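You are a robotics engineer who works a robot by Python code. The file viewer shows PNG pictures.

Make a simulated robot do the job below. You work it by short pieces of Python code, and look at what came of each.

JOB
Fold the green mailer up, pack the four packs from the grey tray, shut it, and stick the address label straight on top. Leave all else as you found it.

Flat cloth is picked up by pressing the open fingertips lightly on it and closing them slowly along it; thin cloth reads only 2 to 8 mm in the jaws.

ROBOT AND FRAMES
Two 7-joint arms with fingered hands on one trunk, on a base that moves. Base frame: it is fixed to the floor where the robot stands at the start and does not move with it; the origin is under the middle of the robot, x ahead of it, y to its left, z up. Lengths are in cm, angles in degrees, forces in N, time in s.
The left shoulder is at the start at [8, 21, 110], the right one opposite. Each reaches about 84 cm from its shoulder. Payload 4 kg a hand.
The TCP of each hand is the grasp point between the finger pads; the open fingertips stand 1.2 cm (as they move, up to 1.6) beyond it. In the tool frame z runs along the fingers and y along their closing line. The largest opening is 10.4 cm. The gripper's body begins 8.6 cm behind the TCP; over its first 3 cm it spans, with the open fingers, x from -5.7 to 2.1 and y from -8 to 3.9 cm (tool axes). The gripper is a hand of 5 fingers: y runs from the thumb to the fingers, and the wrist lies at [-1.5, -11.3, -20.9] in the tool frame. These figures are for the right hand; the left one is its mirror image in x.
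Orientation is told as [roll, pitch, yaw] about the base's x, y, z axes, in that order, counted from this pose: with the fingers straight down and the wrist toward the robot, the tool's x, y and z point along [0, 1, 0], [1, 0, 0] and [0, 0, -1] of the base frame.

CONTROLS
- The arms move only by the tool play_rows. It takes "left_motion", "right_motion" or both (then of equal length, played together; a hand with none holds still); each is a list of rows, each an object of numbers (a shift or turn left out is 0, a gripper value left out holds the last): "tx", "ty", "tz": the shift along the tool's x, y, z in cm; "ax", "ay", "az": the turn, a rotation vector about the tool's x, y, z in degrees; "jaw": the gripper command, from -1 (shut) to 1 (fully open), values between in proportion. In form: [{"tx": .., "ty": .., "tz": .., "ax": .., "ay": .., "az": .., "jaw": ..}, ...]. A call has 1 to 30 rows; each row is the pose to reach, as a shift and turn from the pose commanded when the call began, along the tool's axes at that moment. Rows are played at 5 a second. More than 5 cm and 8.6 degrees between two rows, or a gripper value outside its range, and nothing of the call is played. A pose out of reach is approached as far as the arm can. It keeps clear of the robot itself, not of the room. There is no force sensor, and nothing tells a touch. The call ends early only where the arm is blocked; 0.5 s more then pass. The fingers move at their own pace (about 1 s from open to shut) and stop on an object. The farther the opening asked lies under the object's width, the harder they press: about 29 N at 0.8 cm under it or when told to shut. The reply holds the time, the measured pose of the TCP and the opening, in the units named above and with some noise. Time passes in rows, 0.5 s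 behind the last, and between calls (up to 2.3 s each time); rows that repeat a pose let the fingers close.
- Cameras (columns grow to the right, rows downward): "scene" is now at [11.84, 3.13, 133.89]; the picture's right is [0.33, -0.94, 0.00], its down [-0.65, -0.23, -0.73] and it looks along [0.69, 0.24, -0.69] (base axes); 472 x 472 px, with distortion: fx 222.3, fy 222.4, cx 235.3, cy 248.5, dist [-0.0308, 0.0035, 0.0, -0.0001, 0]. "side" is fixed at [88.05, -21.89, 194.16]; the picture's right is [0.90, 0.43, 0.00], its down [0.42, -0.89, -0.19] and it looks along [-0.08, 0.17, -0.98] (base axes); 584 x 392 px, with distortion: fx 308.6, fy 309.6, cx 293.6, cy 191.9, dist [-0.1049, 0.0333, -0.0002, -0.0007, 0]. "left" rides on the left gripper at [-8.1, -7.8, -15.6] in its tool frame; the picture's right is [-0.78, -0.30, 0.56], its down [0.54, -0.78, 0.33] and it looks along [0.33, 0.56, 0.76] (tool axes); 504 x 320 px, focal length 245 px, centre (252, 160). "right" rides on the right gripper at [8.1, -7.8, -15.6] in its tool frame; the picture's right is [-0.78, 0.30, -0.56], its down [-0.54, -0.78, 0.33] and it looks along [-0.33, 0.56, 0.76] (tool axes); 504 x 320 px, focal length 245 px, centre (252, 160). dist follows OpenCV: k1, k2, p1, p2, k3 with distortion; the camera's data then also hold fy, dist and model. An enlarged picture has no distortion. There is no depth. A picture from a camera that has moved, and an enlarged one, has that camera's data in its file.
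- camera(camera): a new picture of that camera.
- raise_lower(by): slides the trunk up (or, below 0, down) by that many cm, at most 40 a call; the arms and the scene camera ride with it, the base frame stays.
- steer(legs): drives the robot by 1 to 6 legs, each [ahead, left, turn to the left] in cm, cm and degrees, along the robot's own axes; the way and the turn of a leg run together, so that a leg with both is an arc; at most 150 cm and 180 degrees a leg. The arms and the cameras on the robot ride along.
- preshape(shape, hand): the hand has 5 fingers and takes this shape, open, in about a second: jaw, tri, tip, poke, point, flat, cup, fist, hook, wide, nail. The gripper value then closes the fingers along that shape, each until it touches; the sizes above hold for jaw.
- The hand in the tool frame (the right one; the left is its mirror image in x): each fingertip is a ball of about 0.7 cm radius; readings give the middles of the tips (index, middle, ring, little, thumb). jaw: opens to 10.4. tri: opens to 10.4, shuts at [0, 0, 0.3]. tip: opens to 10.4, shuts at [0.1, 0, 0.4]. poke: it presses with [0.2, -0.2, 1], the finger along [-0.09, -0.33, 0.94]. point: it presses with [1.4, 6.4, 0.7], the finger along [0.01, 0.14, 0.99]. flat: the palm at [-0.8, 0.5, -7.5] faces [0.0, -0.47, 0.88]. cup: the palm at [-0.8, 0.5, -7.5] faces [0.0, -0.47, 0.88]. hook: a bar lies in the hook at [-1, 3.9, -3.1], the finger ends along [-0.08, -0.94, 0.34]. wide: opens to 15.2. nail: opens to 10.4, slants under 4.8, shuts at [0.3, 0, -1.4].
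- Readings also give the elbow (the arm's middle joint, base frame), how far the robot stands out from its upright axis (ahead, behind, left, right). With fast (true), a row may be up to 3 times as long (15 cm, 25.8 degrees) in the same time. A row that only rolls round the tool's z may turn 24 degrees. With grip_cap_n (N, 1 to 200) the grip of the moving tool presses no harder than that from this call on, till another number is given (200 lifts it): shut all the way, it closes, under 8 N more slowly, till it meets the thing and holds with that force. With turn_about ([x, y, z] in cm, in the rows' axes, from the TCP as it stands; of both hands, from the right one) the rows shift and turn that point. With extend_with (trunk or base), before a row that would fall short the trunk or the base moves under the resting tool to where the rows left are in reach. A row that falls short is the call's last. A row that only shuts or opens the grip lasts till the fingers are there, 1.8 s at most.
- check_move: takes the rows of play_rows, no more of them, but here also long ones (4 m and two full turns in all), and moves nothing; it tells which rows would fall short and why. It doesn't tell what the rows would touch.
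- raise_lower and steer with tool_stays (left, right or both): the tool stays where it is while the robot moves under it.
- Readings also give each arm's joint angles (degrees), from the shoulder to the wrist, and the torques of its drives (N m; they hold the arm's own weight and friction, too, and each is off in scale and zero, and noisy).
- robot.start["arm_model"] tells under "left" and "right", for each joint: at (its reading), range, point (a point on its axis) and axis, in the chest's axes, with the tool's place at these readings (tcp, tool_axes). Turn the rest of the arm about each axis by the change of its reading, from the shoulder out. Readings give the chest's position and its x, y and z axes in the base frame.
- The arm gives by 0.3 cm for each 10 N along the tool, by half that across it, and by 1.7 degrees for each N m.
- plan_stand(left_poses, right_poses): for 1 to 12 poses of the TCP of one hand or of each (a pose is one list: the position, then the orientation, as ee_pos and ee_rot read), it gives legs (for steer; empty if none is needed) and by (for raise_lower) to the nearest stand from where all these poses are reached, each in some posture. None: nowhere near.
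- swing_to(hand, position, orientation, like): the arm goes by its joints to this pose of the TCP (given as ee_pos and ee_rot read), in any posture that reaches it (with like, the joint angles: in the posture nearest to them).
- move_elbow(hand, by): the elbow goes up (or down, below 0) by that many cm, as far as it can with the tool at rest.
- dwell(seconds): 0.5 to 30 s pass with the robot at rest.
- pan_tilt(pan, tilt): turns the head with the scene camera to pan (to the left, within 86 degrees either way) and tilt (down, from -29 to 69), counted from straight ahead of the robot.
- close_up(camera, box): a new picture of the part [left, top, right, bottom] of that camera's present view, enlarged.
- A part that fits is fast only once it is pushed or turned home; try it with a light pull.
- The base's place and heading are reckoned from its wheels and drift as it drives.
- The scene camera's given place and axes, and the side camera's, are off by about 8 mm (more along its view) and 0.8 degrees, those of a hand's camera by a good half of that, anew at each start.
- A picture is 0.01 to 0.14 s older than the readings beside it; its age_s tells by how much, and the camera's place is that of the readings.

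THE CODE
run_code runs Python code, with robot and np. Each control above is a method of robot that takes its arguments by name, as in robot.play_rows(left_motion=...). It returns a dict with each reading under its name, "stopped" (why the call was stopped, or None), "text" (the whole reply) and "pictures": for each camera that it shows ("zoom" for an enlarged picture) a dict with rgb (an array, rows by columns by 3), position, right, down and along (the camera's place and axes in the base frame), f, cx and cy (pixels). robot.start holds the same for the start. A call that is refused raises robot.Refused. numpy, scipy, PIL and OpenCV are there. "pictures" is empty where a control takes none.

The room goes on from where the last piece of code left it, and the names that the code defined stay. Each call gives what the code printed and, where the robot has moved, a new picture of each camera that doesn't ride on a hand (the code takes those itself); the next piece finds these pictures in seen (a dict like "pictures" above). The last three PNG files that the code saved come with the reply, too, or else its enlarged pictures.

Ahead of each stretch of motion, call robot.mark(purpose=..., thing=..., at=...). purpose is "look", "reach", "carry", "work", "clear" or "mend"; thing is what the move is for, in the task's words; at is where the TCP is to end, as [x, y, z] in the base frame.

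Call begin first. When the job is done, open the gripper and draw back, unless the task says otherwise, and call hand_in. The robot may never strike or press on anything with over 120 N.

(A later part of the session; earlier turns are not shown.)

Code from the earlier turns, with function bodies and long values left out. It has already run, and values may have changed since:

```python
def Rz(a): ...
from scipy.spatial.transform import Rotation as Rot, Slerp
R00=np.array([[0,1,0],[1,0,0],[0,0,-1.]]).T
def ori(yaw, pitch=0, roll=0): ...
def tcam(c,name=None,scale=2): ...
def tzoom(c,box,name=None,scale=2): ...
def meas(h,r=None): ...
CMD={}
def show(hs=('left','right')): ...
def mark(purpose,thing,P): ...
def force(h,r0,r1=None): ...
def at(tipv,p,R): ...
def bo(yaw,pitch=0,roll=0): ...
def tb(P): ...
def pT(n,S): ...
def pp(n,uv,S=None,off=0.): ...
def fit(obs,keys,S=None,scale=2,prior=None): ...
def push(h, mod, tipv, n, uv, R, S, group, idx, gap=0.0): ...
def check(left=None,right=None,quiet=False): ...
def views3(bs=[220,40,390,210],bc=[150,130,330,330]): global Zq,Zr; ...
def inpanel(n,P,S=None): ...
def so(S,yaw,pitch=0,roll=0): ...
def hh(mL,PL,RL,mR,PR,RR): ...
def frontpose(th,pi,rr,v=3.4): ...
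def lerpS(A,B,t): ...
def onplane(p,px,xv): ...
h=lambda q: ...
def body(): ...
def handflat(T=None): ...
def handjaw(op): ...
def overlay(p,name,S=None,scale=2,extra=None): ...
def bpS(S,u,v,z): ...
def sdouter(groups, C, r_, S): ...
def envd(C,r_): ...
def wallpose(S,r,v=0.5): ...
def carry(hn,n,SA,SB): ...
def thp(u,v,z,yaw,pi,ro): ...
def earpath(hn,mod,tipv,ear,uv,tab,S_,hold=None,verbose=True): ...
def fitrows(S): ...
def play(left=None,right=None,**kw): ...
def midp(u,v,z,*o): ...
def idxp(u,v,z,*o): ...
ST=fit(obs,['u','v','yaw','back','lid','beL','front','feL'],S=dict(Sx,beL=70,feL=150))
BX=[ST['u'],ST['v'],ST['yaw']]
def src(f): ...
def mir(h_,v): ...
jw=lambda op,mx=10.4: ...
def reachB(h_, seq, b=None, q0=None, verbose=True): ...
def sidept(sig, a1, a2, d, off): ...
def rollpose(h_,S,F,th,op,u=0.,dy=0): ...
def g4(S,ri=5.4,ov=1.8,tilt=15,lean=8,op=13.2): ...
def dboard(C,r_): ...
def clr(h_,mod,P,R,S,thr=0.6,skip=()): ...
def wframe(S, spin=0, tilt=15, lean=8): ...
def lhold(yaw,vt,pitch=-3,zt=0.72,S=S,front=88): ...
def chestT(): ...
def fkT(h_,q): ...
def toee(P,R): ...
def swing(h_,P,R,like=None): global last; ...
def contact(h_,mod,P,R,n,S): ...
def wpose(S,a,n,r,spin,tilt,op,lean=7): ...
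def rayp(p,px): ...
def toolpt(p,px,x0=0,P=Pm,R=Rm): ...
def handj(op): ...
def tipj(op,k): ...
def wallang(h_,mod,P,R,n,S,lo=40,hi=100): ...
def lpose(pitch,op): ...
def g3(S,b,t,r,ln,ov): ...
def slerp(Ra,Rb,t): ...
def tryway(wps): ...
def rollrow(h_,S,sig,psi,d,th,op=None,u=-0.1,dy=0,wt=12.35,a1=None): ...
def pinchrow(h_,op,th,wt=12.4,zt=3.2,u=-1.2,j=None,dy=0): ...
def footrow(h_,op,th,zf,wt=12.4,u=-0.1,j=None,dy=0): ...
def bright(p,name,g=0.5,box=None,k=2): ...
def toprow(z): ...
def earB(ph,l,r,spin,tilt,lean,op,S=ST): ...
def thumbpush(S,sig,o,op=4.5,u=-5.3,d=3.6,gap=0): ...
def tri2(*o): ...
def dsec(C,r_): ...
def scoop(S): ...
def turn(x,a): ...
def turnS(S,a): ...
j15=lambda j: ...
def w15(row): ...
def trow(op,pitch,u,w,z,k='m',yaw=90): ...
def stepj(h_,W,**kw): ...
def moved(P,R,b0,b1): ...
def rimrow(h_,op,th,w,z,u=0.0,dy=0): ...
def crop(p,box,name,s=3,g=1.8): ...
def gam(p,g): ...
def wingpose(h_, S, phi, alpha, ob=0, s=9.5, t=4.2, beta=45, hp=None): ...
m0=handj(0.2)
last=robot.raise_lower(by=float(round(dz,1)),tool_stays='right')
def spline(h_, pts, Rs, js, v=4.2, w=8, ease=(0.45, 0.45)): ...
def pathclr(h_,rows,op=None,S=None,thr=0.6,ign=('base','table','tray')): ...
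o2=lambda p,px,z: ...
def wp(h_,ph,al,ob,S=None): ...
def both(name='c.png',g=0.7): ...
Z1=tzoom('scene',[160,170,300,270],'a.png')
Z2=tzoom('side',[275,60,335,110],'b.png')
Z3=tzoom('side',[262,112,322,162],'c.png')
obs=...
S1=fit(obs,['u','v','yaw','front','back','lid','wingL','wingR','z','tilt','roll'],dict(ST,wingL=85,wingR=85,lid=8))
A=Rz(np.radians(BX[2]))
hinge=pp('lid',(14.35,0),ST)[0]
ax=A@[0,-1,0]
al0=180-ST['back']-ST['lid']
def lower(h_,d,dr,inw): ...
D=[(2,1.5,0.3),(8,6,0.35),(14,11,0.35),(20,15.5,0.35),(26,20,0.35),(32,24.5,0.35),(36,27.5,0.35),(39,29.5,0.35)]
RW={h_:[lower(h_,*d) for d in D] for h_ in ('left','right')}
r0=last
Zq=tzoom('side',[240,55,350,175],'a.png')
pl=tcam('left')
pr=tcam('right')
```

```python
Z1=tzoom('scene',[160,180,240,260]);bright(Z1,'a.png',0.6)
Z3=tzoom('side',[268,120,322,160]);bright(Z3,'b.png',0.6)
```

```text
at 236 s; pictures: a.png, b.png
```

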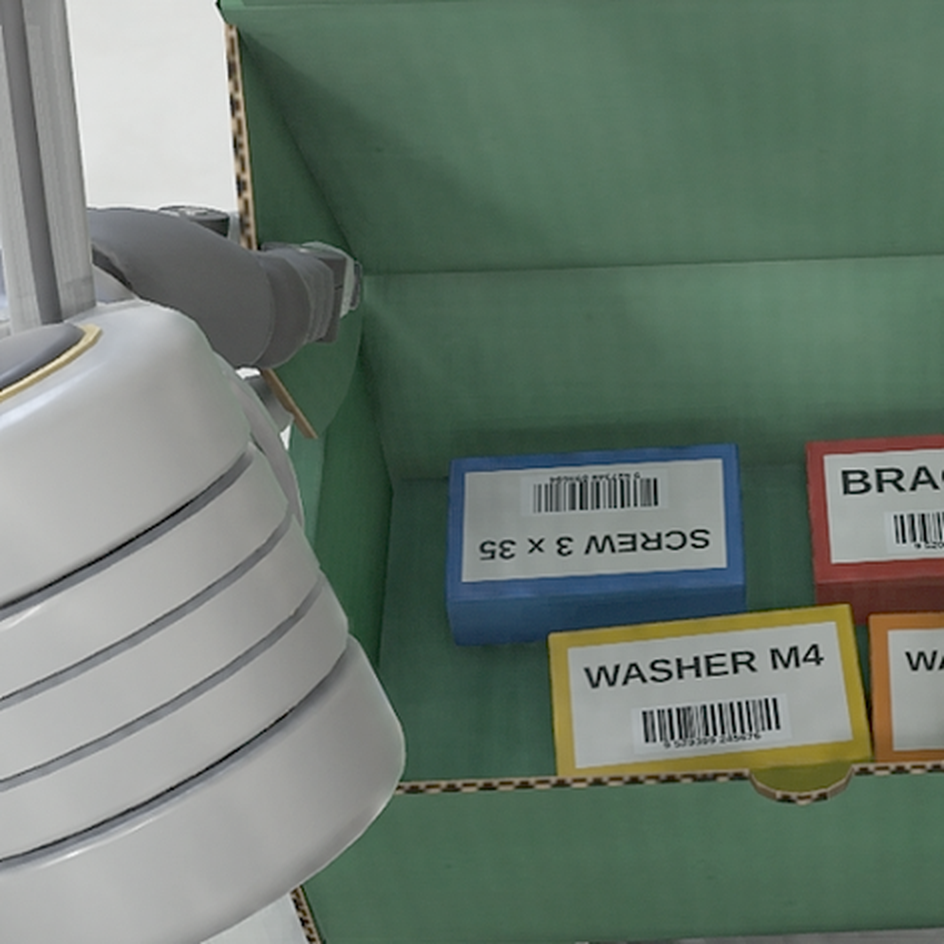

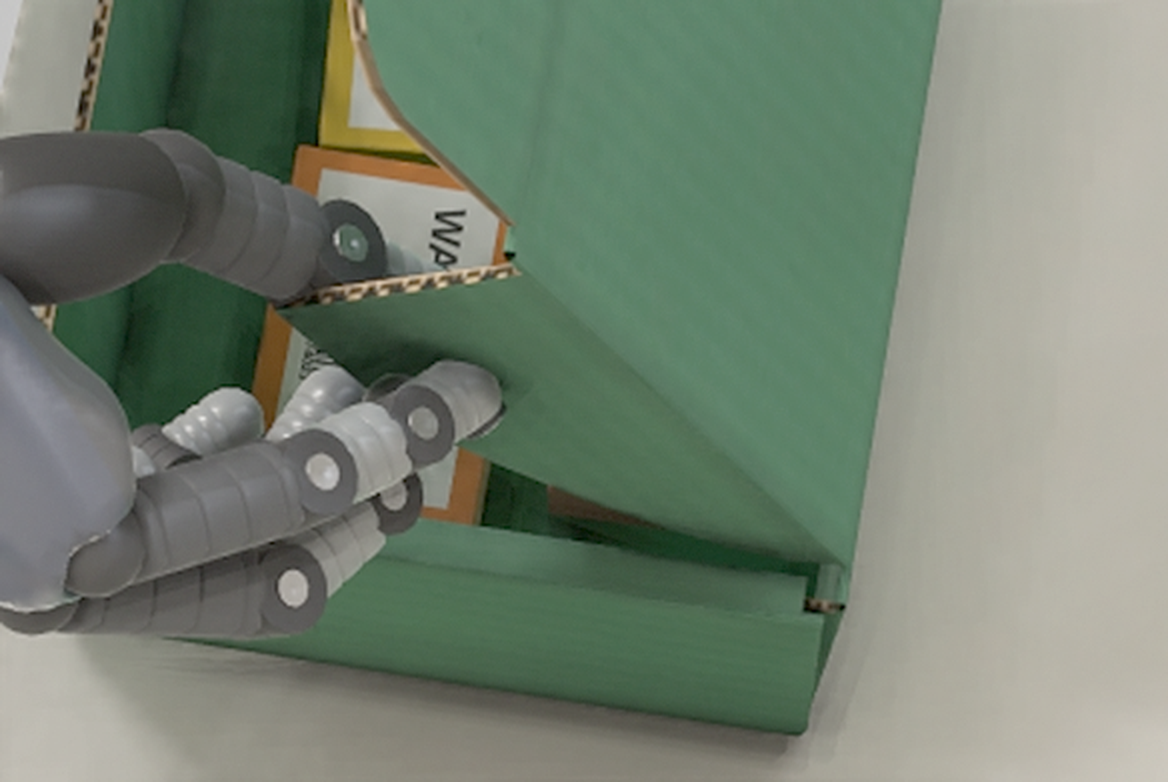

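```python
play(left=RW['left'][5:],right=RW['right'][5:])
print(force('left',r0),force('right',r0))
Zq=tzoom('side',[240,70,340,170],'a.png');Zr=tzoom('scene',[150,150,310,290],'b.png')
pl=tcam('left');pr=tcam('right');both()
```

```text
left pos [-7.66 13.7  92.15] err [-0.06  0.4   0.19] rerr [ 0.75 -1.16  1.06] w 0.0 
   q [  42.3   50.7  -96.9  123.   -14.  -101.5  160.4] tq [-2.31  5.01  1.25  3.99  0.8   1.8  -0.42]
right pos [-7.37 -7.37 91.89] err [-0.22 -0.29  0.2 ] rerr [-0.3  -0.47 -0.85] w 0.2 
   q [  32.6   45.9  -90.   118.8  -16.  -100.7  157.2] tq [-1.53  5.78  1.22  3.9   0.29  1.77 -0.38]
[11.96 -1.07  5.73] [13.75  1.83  4.32]
at 237 s; pictures: scene, side, a.png, b.png, c.png
```

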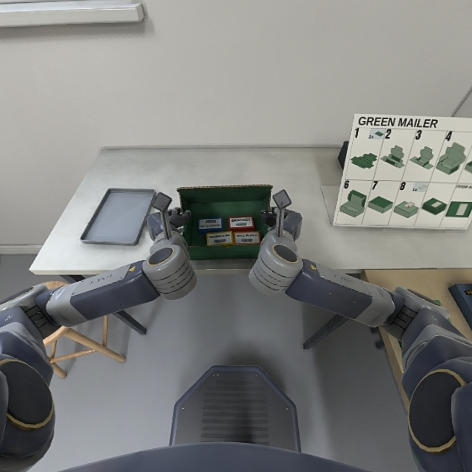

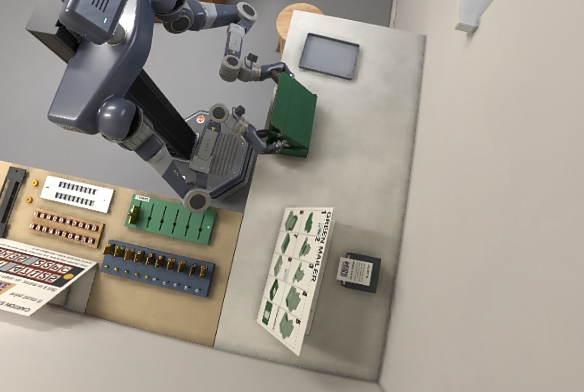

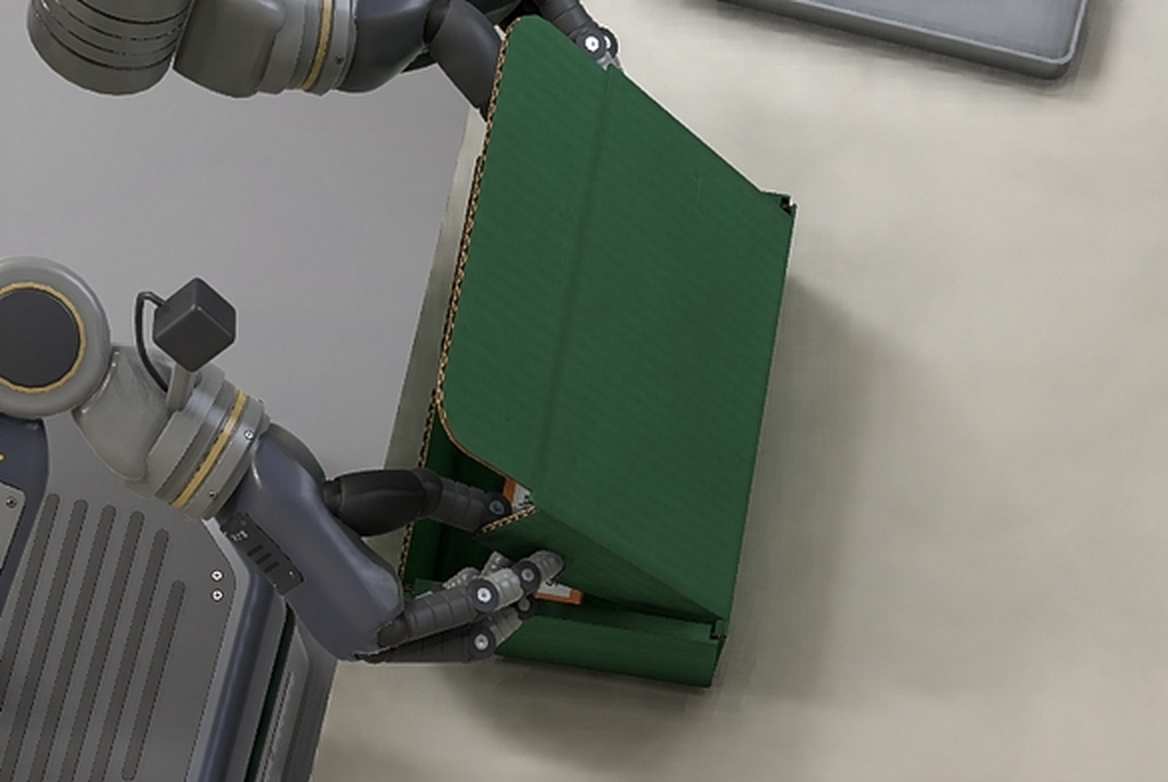

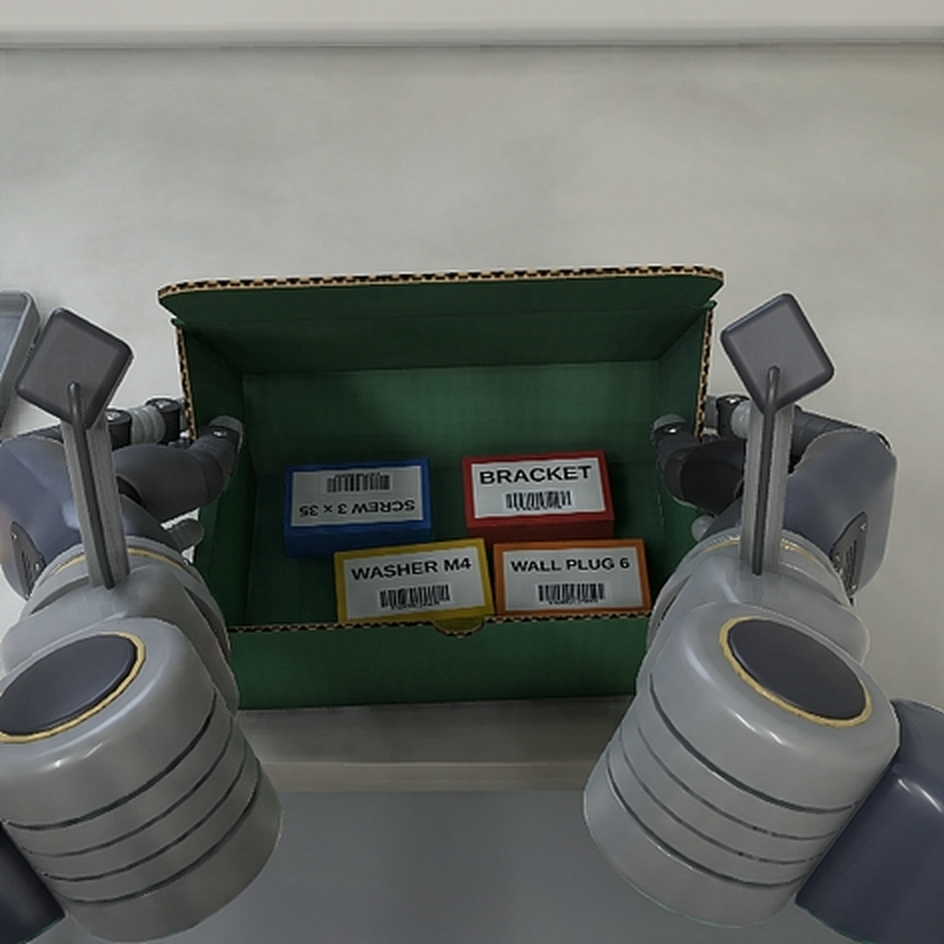

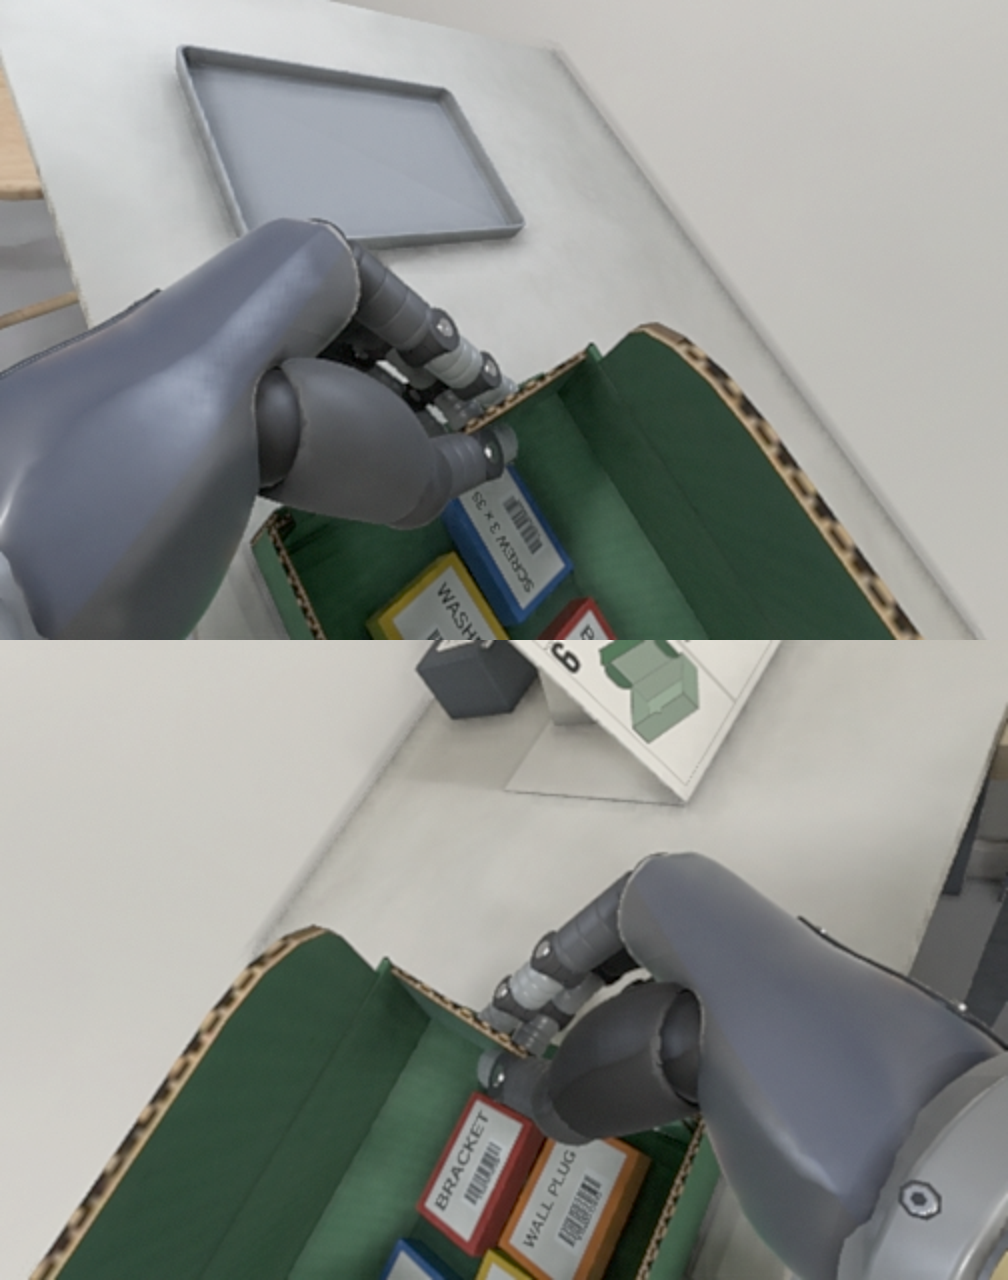

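```python
obs=[(Zq,(531,499),'lid',(28.65,-10.4)),(Zq,(611,65),'lid',(28.65,10.4)),(Zq,(709,686),'base',(7.35,-11.45)),(Zq,(724,636),'back',(14.35,-11.2)),(Zq,(796,208),'back',(14.35,11.2)),(Zq,(402,594),'front',(-14.45,-11.2)),(Zq,(480,531),'wingR',(25.8,-16.5)),
(Zr,(172,320),'lid',(28.65,10.4)),(Zr,(716,302),'lid',(28.65,-10.4)),(Zr,(244,374),'lid',(14.35,10.4)),(Zr,(656,358),'lid',(14.35,-10.4)),(Zr,(458,630),'front',(-14.45+0.3,0)),(pl,(592,344),'lid',(28.65,10.4)),(pr,(385,318),'lid',(28.65,-10.4))]
S1=fit(obs,['u','v','yaw','back','lid','wingR'],dict(ST,wingL=90,wingR=92,lid=43))
ST.update(S1);BX[:]=[ST['u'],ST['v'],ST['yaw']];A=Rz(np.radians(BX[2]));print(180-ST['back']-ST['lid'])
overlay(Zq,'a.png',ST);overlay(Zr,'b.png',ST)
def SL(al,tau): return dict(ST,lid=180-ST['back']-al,tuck=tau,wingL=88,wingR=88)
def tuckrow(al,tau,d,o,op,v=-3.0,gap=0,k='t'):
    S=SL(al,tau);R=bo(*o);return at(tipj(op,k),pp('tuck',(28.65+d,v),S,-0.88-gap)[0],R),R,jw(op,15.2)
def lidrow(al,s,o,op,v=-1.5,gap=0):
    S=SL(al,90);R=bo(*o);mod=handj(op)
    return push('left',mod,mir('left',tipj(op,'i')),'lid',(14.35+s,v),R,S,['lid'],np.arange(26,94),0)+pT('lid',S)[0][:,2]*(-gap),R,jw(op)
TK=[(52,0,5.5),(51,30,5.05),(49,60,4.6),(46,85,4.25),(40,100,4.1),(30,102,4.0),(20,100,3.9)]
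for name,f,op in [('y80',lambda x:(80,35,25*x),9),('y60',lambda x:(60,35,20*x),9),('y40',lambda x:(40,20+18*x,10*x),9)]:
    print('--',name);seq=[]
    for i,(al,tau,d) in enumerate(TK):
        r_=tuckrow(al,tau,d,f(min(i/4,1)),op);seq.append(r_);l_=lidrow(al,5.5,(-75,0,-15),6)
        print(r_[0].round(1),'wrist',(r_[0]+r_[1]@[-1.5,-11.3,-20.9]).round(0),clr('right',handj(op),r_[0],r_[1],SL(al,tau),0.9),'hh',hh(handj(6),l_[0],l_[1],handj(op),r_[0],r_[1]),'hh0',hh(m0,*meas('left'),handj(op),r_[0],r_[1]))
    reachB('right',seq,q0=np.array([30,50,-40,90,60,-80,-20.]))
seq=[lidrow(al,5.5,(-75,0,-15),6) for al,_,_ in TK]
for (al,tau,d),l_ in zip(TK,seq): print(l_[0].round(1),clr('left',handj(6),l_[0],l_[1],SL(al,tau),1.5))
reachB('left',seq,q0=np.array([40,60,-60,70,70,-90,-50.]))
```

```text
{'u': -6.09, 'v': 2.82, 'yaw': 2.32, 'back': 86.22, 'lid': 42.57, 'wingR': 94.05} res [  2.2  -0.4   3.2  -1.1  -1.   -4.2   0.3  -2.4   0.5  -4.1  -3.1 -13.5  -4.9  -1.2  -0.3  -1.3  -7.    1.   -4.7  -3.3   1.9   0.1  -3.3  -7.2
   4.2  24.4  -5.5  -4.5]
51.20869986179329
-- y80
[ -9.1   3.8 106.6] wrist [-10. -17. 117.] {'tuck': (-0.02, 93)} hh 1.61 hh0 9.04
[-11.    3.7 104.2] wrist [-10. -18. 115.] {'tuck': (-0.02, 93)} hh 2.81 hh0 7.24
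[-11.6   3.7 101.2] wrist [ -8. -18. 111.] {'tuck': (-0.02, 93)} hh 4.35 hh0 7.26
[-11.3   3.7  98.7] wrist [ -6. -18. 108.] {'tuck': (-0.02, 93)} hh 3.8 hh0 5.91
[-11.2   3.7  96.5] wrist [ -4. -17. 105.] {'lid': (0.33, 85), 'tuck': (-0.02, 93)} hh 2.12 hh0 4.28
[-11.9   3.7  94. ] wrist [ -4. -17. 103.] {'lid': (-0.51, 85), 'tuck': (-0.51, 85)} hh 1.7 hh0 2.66
[-12.5   3.7  91.6] wrist [ -5. -17. 100.] {'front': (0.44, 93), 'lid': (-1.06, 85), 'tuck': (-1.06, 85)} hh 1.69 hh0 2.12
right err [0. 0. 0. 0. 0. 0. 0.] q0 [ 16.  59. -28.  88.  88. -81. -33.] qN [ 13.  44. -28.  71.  96. -92. -49.]
-- y60
[ -7.7   3.4 106.6] wrist [-16. -16. 117.] {'tuck': (-0.02, 93)} hh 2.05 hh0 11.99
[ -9.6   3.3 104.2] wrist [-16. -17. 115.] {'tuck': (-0.02, 93)} hh 3.08 hh0 10.11
[-10.2   3.2 101.2] wrist [-15. -18. 111.] {'tuck': (-0.02, 93)} hh 4.08 hh0 9.14
[-9.9  3.2 98.7] wrist [-13. -18. 108.] {'tuck': (-0.02, 93)} hh 2.52 hh0 7.41
[-9.9  3.2 96.5] wrist [-12. -19. 106.] {'tuck': (-0.02, 93)} hh 1.52 hh0 5.92
[-10.6   3.2  94. ] wrist [-12. -19. 103.] {'lid': (0.61, 85), 'tuck': (-0.02, 93)} hh 1.24 hh0 4.2
[-11.1   3.2  91.6] wrist [-13. -19. 101.] {'front': (0.44, 93), 'lid': (0.06, 85), 'tuck': (-0.02, 93)} hh 1.35 hh0 3.24
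right err [0. 0. 0. 0. 0. 0. 0.] q0 [ 19.  56. -34. 102.  68. -72. -13.] qN [ 21.  32. -32.  92.  81. -75. -37.]
-- y40
[ -6.1   3.  105.4] wrist [-18. -10. 121.] {'tuck': (-0.02, 93)} hh 2.65 hh0 11.45
[ -8.1   2.7 103.4] wrist [-20. -12. 118.] {'tuck': (-0.02, 93)} hh 3.01 hh0 11.38
[ -8.9   2.6 100.7] wrist [-21. -13. 113.] {'tuck': (-0.02, 93)} hh 2.57 hh0 10.36
[-8.8  2.4 98.6] wrist [-21. -15. 109.] {'tuck': (-0.02, 93)} hh 1.93 hh0 9.23
[-8.9  2.2 96.7] wrist [-21. -16. 106.] {'tuck': (-0.02, 93)} hh 1.66 hh0 8.29
[-9.6  2.2 94.3] wrist [-22. -16. 103.] {'tuck': (-0.02, 93)} hh 1.62 hh0 6.65
[-10.1   2.2  91.8] wrist [-23. -16. 101.] {'front': (0.44, 93), 'tuck': (-0.02, 93)} hh 1.31 hh0 5.64
right err [0. 0. 0. 0. 0. 0. 0.] q0 [ 12.  65. -38. 101.  46. -87.  13.] qN [ 25.  17. -39. 113.  49. -58. -21.]
[-0.5  5.3 93. ] {'lid': (0.02, 93)}
[-0.6  5.3 92.9] {'lid': (-0.02, 93)}
[-0.8  5.3 92.8] {'lid': (0.01, 93)}
[-1.1  5.3 92.7] {'lid': (0.01, 93)}
[-1.7  5.3 92.3] {'lid': (0.0, 93)}
[-2.6  5.2 91.5] {'lid': (-0.01, 93)}
[-3.4  5.2 90.6] {'lid': (0.0, 93)}
left err [0. 0. 0. 0. 0. 0. 0.] q0 [ 14.  75. -47.  49.  85. -92. -38.] qN [ 16.  66. -43.  60.  78. -94. -35.]
at 237 s; pictures: a.png, b.png
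```

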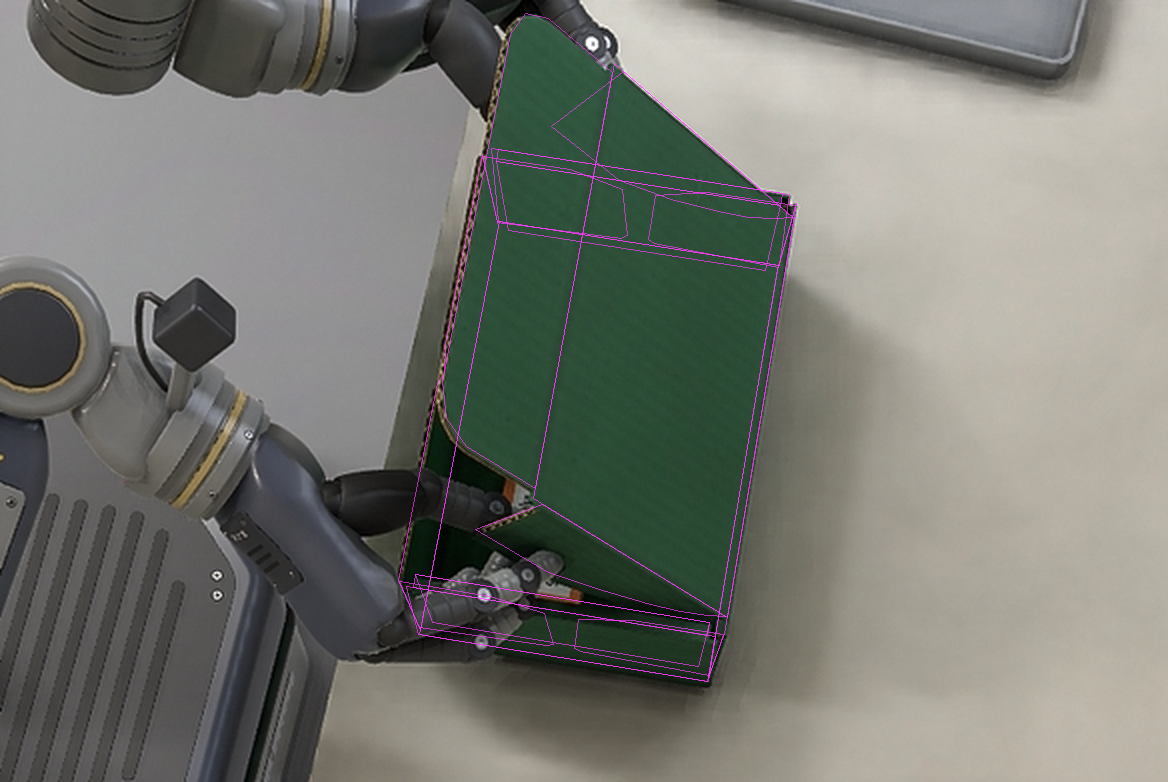

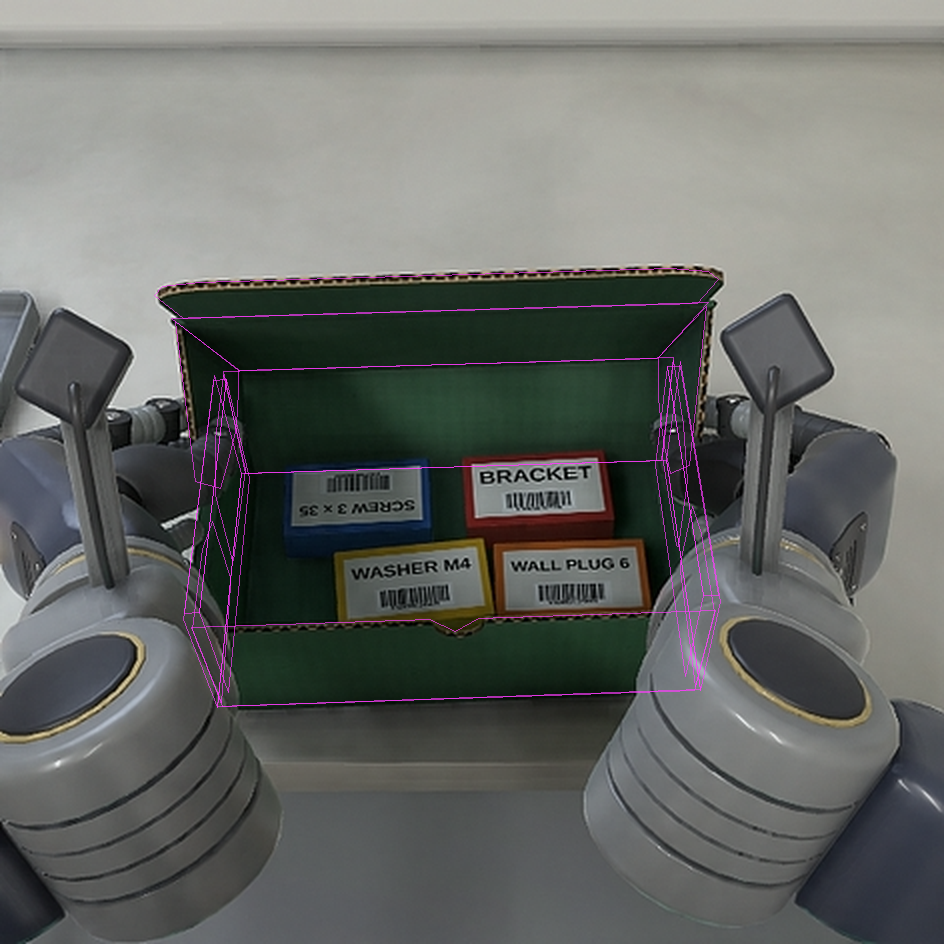

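```python
TK=[(51,0,5.5),(51,15,5.3),(51,30,5.05),(50.5,45,4.85),(50,60,4.6),(49,74,4.4),(47,87,4.25),(43,97,4.15),(37,101,4.1),(30,102,4.0),(24,102,3.95),(19,100,3.9)]
OPR=8;VT=-2.5
def oR(tau): x=min(tau/100,1);return (62,33,6-24*x)
def oL(al): return (-86,0,-15*al/50)
seq=[];seqL=[]
for al,tau,d in TK:
    r_=tuckrow(al,tau,d,oR(tau),OPR,VT);seq.append(r_);l_=lidrow(al,6.3,oL(al),6,-3.5);seqL.append(l_)
    print(r_[0].round(1),'wrist',(r_[0]+r_[1]@[-1.5,-11.3,-20.9]).round(0),clr('right',handj(OPR),r_[0],r_[1],SL(al,tau),1.2),'hh',hh(handj(6),l_[0],l_[1],handj(OPR),r_[0],r_[1]),'hh0',hh(m0,*meas('left'),handj(OPR),r_[0],r_[1]),'Lpinch',clr('left',m0,*meas('left'),SL(51,tau),2).get('tuck'))
reachB('right',seq,q0=np.array([30,50,-40,90,60,-80,-20.]));reachB('left',seqL,q0=np.array([40,60,-60,70,70,-90,-50.]))
P0,R0=CMD['right'];es=pT('lid',ST)[0][:,0];nl=-pT('lid',ST)[0][:,2]
Pt,Rt,jt=tuckrow(51,0,5.5,oR(0),OPR,VT,gap=0.9)
print(np.degrees(Rot.from_matrix(R0.T@Rt).magnitude()))
j1=jw(2.6,15.2)
P1=P0+A@[0,-0.5,0]
pts=[P1,P1+es*3.3+A@[-0.6,-0.3,0],P1+es*5+A@[-0.5,-5.5,0.3],np.array([-8,-15,102]),np.array([-6.5,-9,108]),Pt+nl*1.8+[0,-2,0.3],Pt]
Rs=[R0,R0,slerp(R0,Rt,0.1),slerp(R0,Rt,0.45),slerp(R0,Rt,0.8),Rt,Rt]
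rr=[(P1,R0,j1),(P1,R0,j1)]+spline('right',pts,Rs,[j1,j1,j1,j1,jt,jt,jt],v=3.5,w=8.3,ease=(0.35,0.3));print(len(rr))
pathclr('right',rr,thr=1.2)
print(check(right=rr));reachB('right',rr)
```

```text
[ -8.3   3.6 105.9] wrist [-14. -17. 117.] {'tuck': (-0.02, 93)} hh 1.55 hh0 11.13 Lpinch None
[ -9.3   3.6 104.9] wrist [-16. -16. 116.] {'tuck': (-0.02, 93)} hh 2.29 hh0 10.1 Lpinch None
[ -9.9   3.6 103.8] wrist [-18. -16. 115.] {'tuck': (-0.02, 93)} hh 2.92 hh0 9.26 Lpinch None
[-10.4   3.6 102.4] wrist [-20. -15. 114.] {'tuck': (-0.02, 93)} hh 3.67 hh0 8.45 Lpinch None
[-10.4   3.6 101. ] wrist [-21. -15. 112.] {'tuck': (-0.02, 93)} hh 4.35 hh0 8.03 Lpinch (0.84, 82)
[-10.3   3.6  99.7] wrist [-22. -14. 111.] {'tuck': (-0.02, 93)} hh 4.2 hh0 7.39 Lpinch (-0.27, 83)
[-10.1   3.6  98.4] wrist [-23. -13. 110.] {'tuck': (-0.02, 93)} hh 3.77 hh0 6.49 Lpinch (-0.7, 84)
[-10.2   3.6  96.9] wrist [-23. -13. 108.] {'tuck': (-0.02, 93)} hh 3.24 hh0 5.44 Lpinch (-0.94, 86)
[-10.6   3.6  95.3] wrist [-24. -13. 106.] {'lid': (0.98, 38), 'tuck': (-0.02, 93)} hh 2.96 hh0 4.3 Lpinch (-0.85, 86)
[-11.    3.6  93.6] wrist [-24. -13. 105.] {'lid': (1.02, 38), 'tuck': (-0.02, 93)} hh 2.9 hh0 3.39 Lpinch (-0.75, 86)
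[-11.3   3.6  92.1] wrist [-25. -13. 103.] {'lid': (1.0, 38), 'tuck': (-0.02, 93)} hh 2.75 hh0 2.95 Lpinch (-0.75, 86)
[-11.6   3.6  90.9] wrist [-25. -13. 102.] {'front': (0.21, 93), 'lid': (0.94, 38), 'tuck': (-0.02, 93)} hh 2.58 hh0 2.91 Lpinch (-0.95, 86)
right err [0. 0. 0. 0. 0. 0. 0. 0. 0. 0. 0. 0.] q0 [ 18.  57. -32.  96.  75. -75. -16.] qN [ 23.  16. -45. 117.  37. -59. -34.]
left err [0. 0. 0. 0. 0. 0. 0. 0. 0. 0. 0. 0.] q0 [  8.  78. -47.  40.  87. -97. -49.] qN [ 11.  65. -39.  62.  72. -95. -45.]
130.9382701348302
21
   right [-7.1 -7.6 91.7] {'feR': (1.05, 77), 'wingR': (0.79, 89), 'sideR': (0.72, 77), 'rimR': (0.72, 77)}
   right [-7.1 -7.6 91.7] {'feR': (1.05, 77), 'wingR': (0.79, 89), 'sideR': (0.72, 77), 'rimR': (0.72, 77)}
   right [-8.3 -7.6 92.7] {'wingR': (0.8, 92)}
   right [ -7.6   3.7 106.5] {'tuck': (0.81, 93)}
True
right err [0. 0. 0. 0. 0. 0. 0. 0. 0. 0. 0. 0. 0. 0. 0. 0. 0. 0. 0. 0. 0.] q0 [ 34.  44. -89. 119. -17. -98. 154.] qN [  41.  119. -104.   95.   13.   23.  105.]
at 237 s; pictures: scene, side
```

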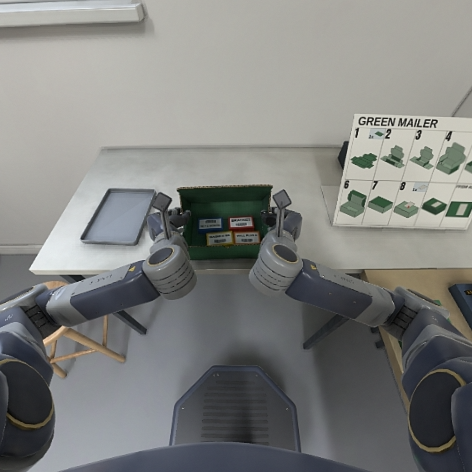

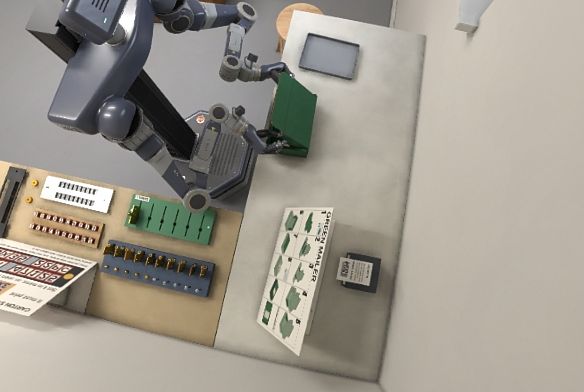

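```python
def eul(R):
    e=Rot.from_matrix(R@R00.T).as_euler('xyz',degrees=True);return np.array([e[2],-e[1],e[0]]).round(0)
print(eul(R0),eul(Rt))
Ra=ori(-45,10,35);Rb_=ori(-10,8,20);Rc=ori(30,18,8)
pts=[P1,P1+es*3.3+A@[-0.6,-0.3,0],P1+es*5+A@[-0.5,-5.5,0.3],np.array([-7,-16,101]),np.array([-5,-13,107]),np.array([-5,-5,109.5]),Pt+nl*1.6+[0,-1.2,0.3],Pt]
Rs=[R0,R0,slerp(R0,Ra,0.3),Ra,Rb_,Rc,slerp(Rc,Rt,0.85),Rt]
rr=[(P1,R0,j1),(P1,R0,j1)]+spline('right',pts,Rs,[j1,j1,j1,j1,j1,jt,jt,jt],v=3.5,w=8.3,ease=(0.35,0.3));print(len(rr))
pathclr('right',rr,thr=1.2)
print(min(hh(m0,*meas('left'),handj(6),r_[0],r_[1]) for r_ in rr))
print(check(right=rr));Q,E=reachB('right',rr);print(Q[::2].round())
```

```text
[-67. -11.  65.] [64. 33.  6.]
24
   right [-7.1 -7.6 91.7] {'feR': (1.05, 77), 'wingR': (0.79, 89), 'sideR': (0.72, 77), 'rimR': (0.72, 77)}
   right [-7.1 -7.6 91.7] {'feR': (1.05, 77), 'wingR': (0.79, 89), 'sideR': (0.72, 77), 'rimR': (0.72, 77)}
   right [-8.3 -7.6 92.7] {'wingR': (0.8, 92)}
   right [ -7.6   3.7 106.5] {'tuck': (0.81, 93)}
7.52
True
right err [0. 0. 0. 0. 0. 0. 0. 0. 0. 0. 0. 0. 0. 0. 0. 0. 0. 0. 0. 0. 0. 0. 0. 0.] q0 [ 34.  44. -89. 119. -17. -98. 154.] qN [ 16.  58. -30.  94.  75. -77. -16.]
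[[  34.   44.  -89.  119.  -17.  -98.  154.]
 [  33.   39.  -85.  121.  -20. -100.  149.]
 [  42.   39.  -81.  132.  -13. -101.  130.]
 [  42.   47.  -68.  131.    2. -104.  109.]
 [  37.   57.  -57.  124.   14. -107.   93.]
 [  36.   63.  -47.  118.   29. -104.   75.]
 [  32.   70.  -40.  109.   41. -104.   60.]
 [  30.   72.  -37.  105.   48. -100.   46.]
 [  27.   72.  -35.  102.   53.  -95.   32.]
 [  23.   72.  -34.   99.   58.  -90.   18.]
 [  20.   66.  -32.   97.   65.  -82.    4.]
 [  17.   60.  -30.   94.   74.  -77.  -14.]]
at 237 s; pictures: scene, side
```

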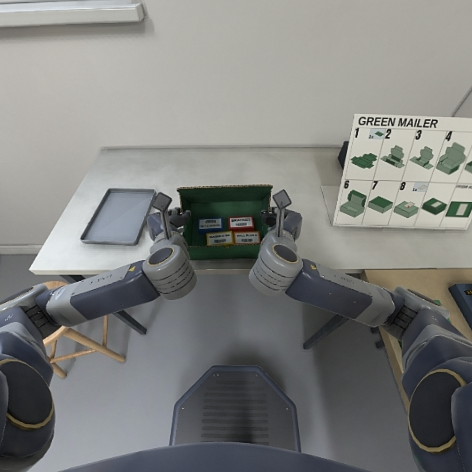

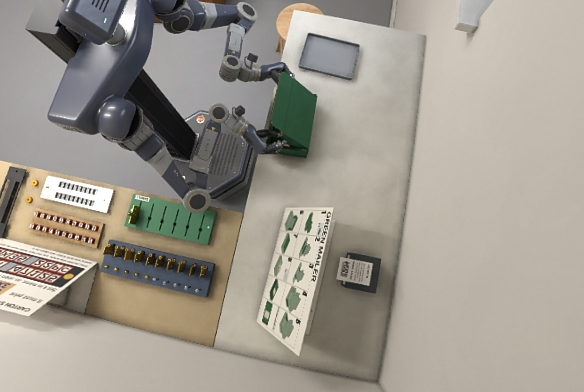

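```python
Pt,Rt,jt=tuckrow(51,0,5.5,oR(0),OPR,VT,gap=1.3);pts[-1]=Pt;pts[-2]=Pt+nl*1.4+[0,-1.2,0.3]
rr=[(P1,R0,j1),(P1,R0,j1)]+spline('right',pts,Rs,[j1,j1,j1,j1,j1,jt,jt,jt],v=3.5,w=8.3,ease=(0.35,0.3))
PL,RL=CMD['left'];rl=[(PL+A@[0,0.5,0],RL,-1)]
mark('reach','green mailer tuck flap',Pt)
play(left=rl,right=rr)
Zq=tzoom('side',[240,70,340,170],'a.png');Zr=tzoom('scene',[150,130,310,290],'b.png')
pl=tcam('left');pr=tcam('right');both()
```

```text
left pos [-7.65 14.02 92.16] err [-0.02  0.22  0.2 ] rerr [ 0.56 -0.78  0.71] w 0.0 
   q [  43.7   49.1  -96.3  123.7  -14.5 -100.4  158.2] tq [-0.79  5.95  1.96  3.25  0.07  0.69 -0.17]
right pos [ -7.15   3.72 106.67] err [ 0.09  0.05 -0.1 ] rerr [-0.11  0.24  0.09] w 7.84 
   q [ 28.3  67.  -48.2  94.6  86.9 -63.3 -13.5] tq [ 0.07 10.87  4.15  2.58  0.33  1.38 -0.02]
at 242 s; pictures: scene, side, a.png, b.png, c.png
```

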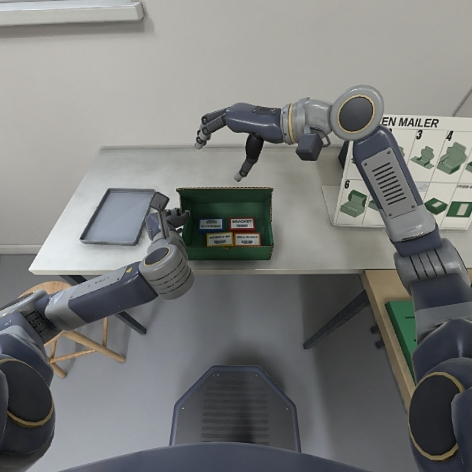

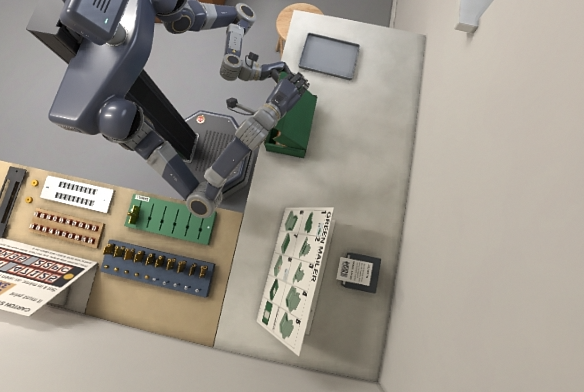

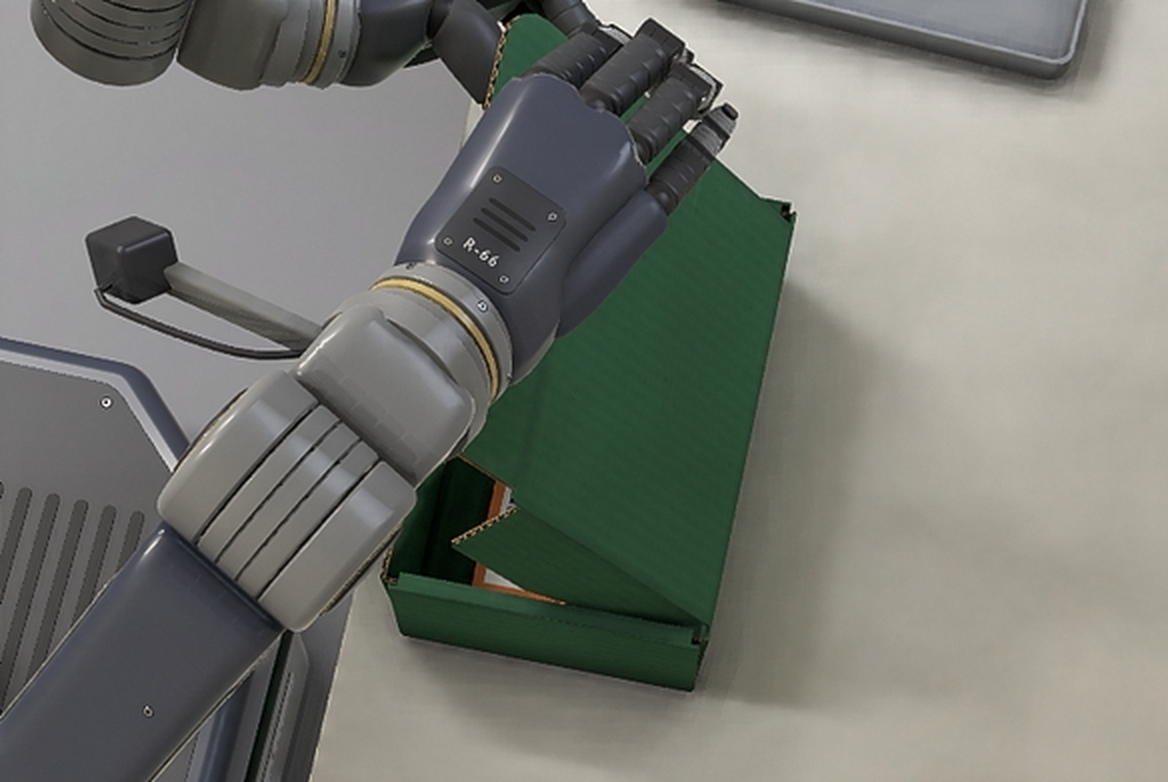

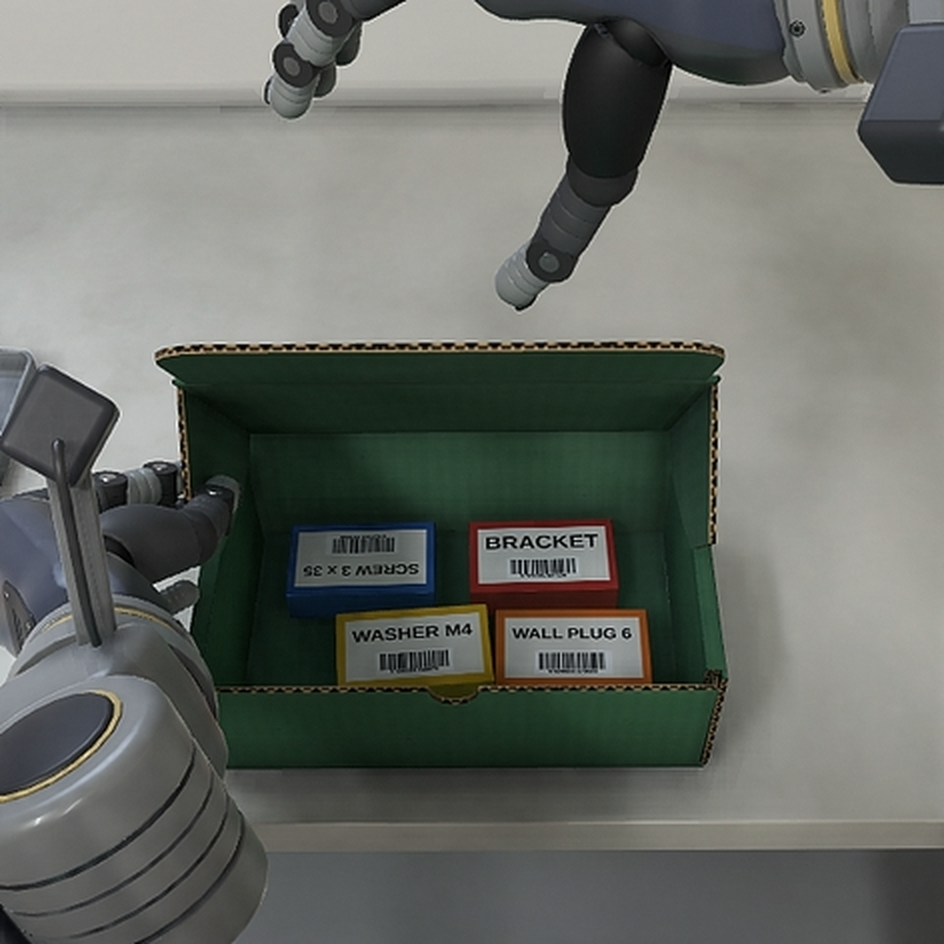

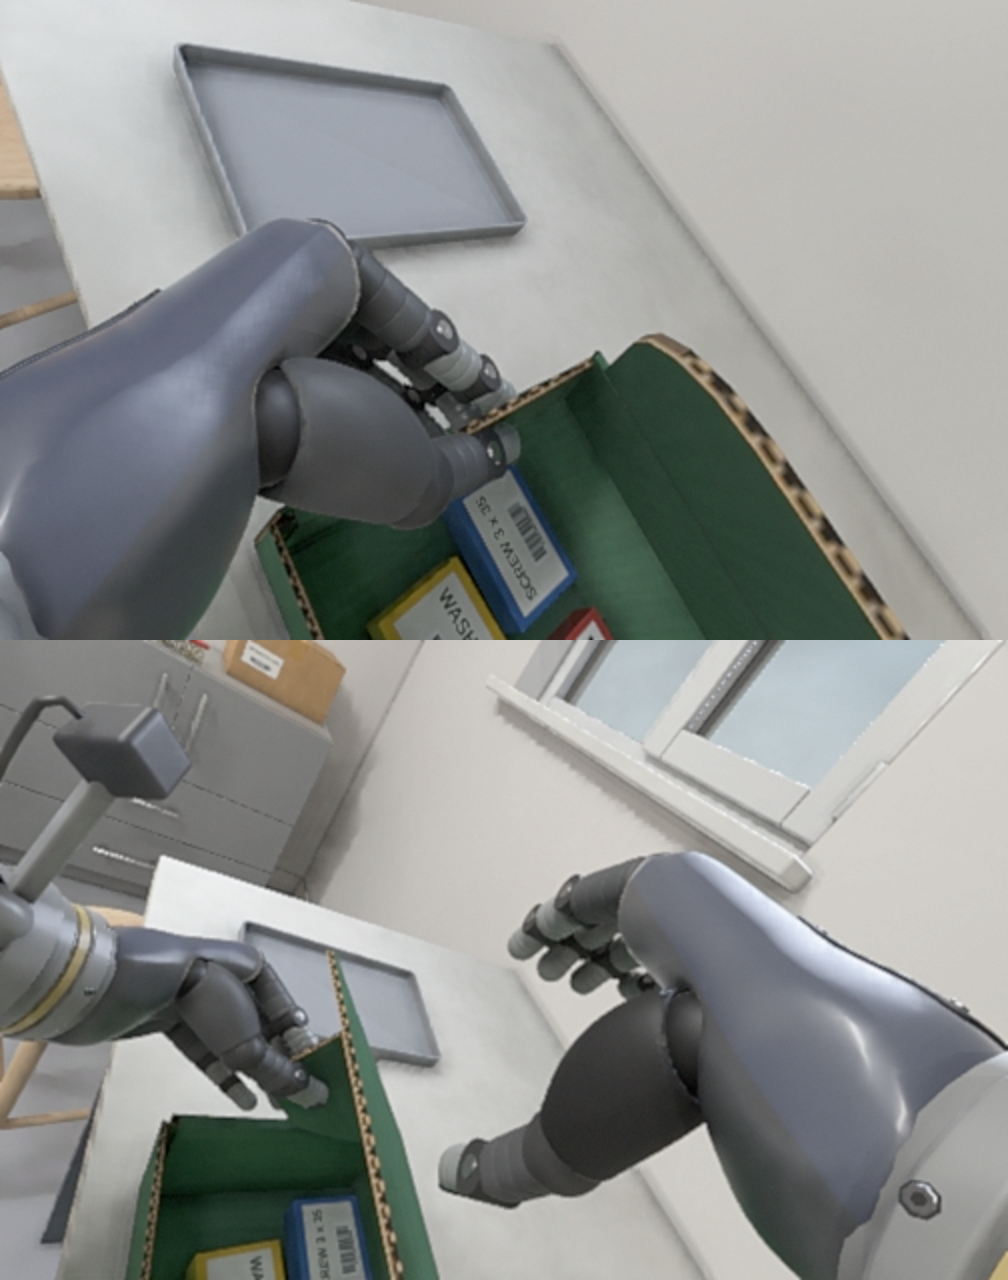

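```python
def refit(obs,keys,**kw):
    global A
    S1=fit(obs,keys,dict(ST,**kw));ST.update(S1);BX[:]=[ST['u'],ST['v'],ST['yaw']];A=Rz(np.radians(BX[2]));print('alpha',round(180-ST['back']-ST['lid'],1))
obs=[(Zq,(511,500),'lid',(28.65,-10.4)),(Zq,(692,689),'base',(7.35,-11.45)),(Zq,(402,634),'base',(-7.4,-11.45)),(Zq,(707,640),'back',(14.35,-11.2)),(Zq,(796,214),'back',(14.35,11.2)),(Zq,(385,582),'front',(-14.45,-11.2)),(Zq,(453,544),'wingR',(25.8,-16.5)),
(Zr,(172,380),'lid',(28.65,10.4)),(Zr,(720,378),'lid',(28.65,-10.4)),(Zr,(249,434),'lid',(14.35,10.4)),(Zr,(669,431),'lid',(14.35,-10.4)),(Zr,(719,687),'front',(-14.45,-11.2)),(Zr,(705,765),'base',(-7.4,-11.45)),(pr,(167,1125-640),'front',(-14.45,11.2))]
refit(obs,['u','v','yaw','back','lid','wingR','front'])
al=180-ST['back']-ST['lid']
rows=[tuckrow(al,0,5.5,oR(0),OPR,VT,gap=0.3)]+[tuckrow(al,tau,d,oR(tau),OPR,VT) for tau,d in [(6,5.4),(16,5.3),(26,5.15),(36,5.0),(46,4.85),(54,4.75)]]
print([r_[0].round(1) for r_ in rows])
```

```text
{'u': -6.49, 'v': 2.54, 'yaw': 0.34, 'back': 86.72, 'lid': 42.11, 'wingR': 87.36, 'front': 87.42} res [ 1.9  0.4 -1.8  0.   1.3 -1.5 -2.6  1.3 -3.1 -0.3  0.1 -3.8  0.3  0.1  5.3  1.2 -1.9 -0.   1.3 -2.2  1.6 -1.7 -1.4 -4.  -2.4 -0.8 -3.5 -0.6]
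alpha 51.2
[array([ -8.4,   3.4, 106.2]), array([ -9.1,   3.4, 105.6]), array([ -9.7,   3.4, 104.9]), array([-10.2,   3.4, 104.1]), array([-10.5,   3.4, 103.3]), array([-10.7,   3.4, 102.5]), array([-10.7,   3.4, 101.8])]
at 242 s; pictures: none, as the robot has not moved
```

```python
mark('work','green mailer tuck flap',rows[-1][0])
r0=last
play(right=rows);show(['left'])
print(force('right',r0),force('left',r0))
Zq=tzoom('side',[240,70,340,170],'a.png');Zr=tzoom('scene',[150,130,310,290],'b.png')
pr=tcam('right');overlay(gam(pr,0.7),'c.png',SL(al,54))
```

```text
right pos [-10.67   3.26 102.17] err [ 0.05 -0.17  0.38] rerr [-0.19  0.06 -0.06] w 7.79 
   q [ 35.1  59.  -58.3 114.5  62.2 -58.8  -0.9] tq [-0.49  7.29  0.65  1.25  0.39 -0.77 -0.05]
left pos [-7.54 13.68 91.6 ] err [ 0.08 -0.13 -0.36] rerr [ 0.64 -0.29 -0.08] w 0.0 
   q [ 44.   48.9 -96.6 123.5 -14.  -99.7 158. ] tq [ 0.74  9.86  6.53  4.9  -2.91  0.39  0.31]
[ 0.34 -1.08 11.09] [ -2.21  -4.   -12.41]
at 244 s; pictures: scene, side, a.png, b.png, c.png
```

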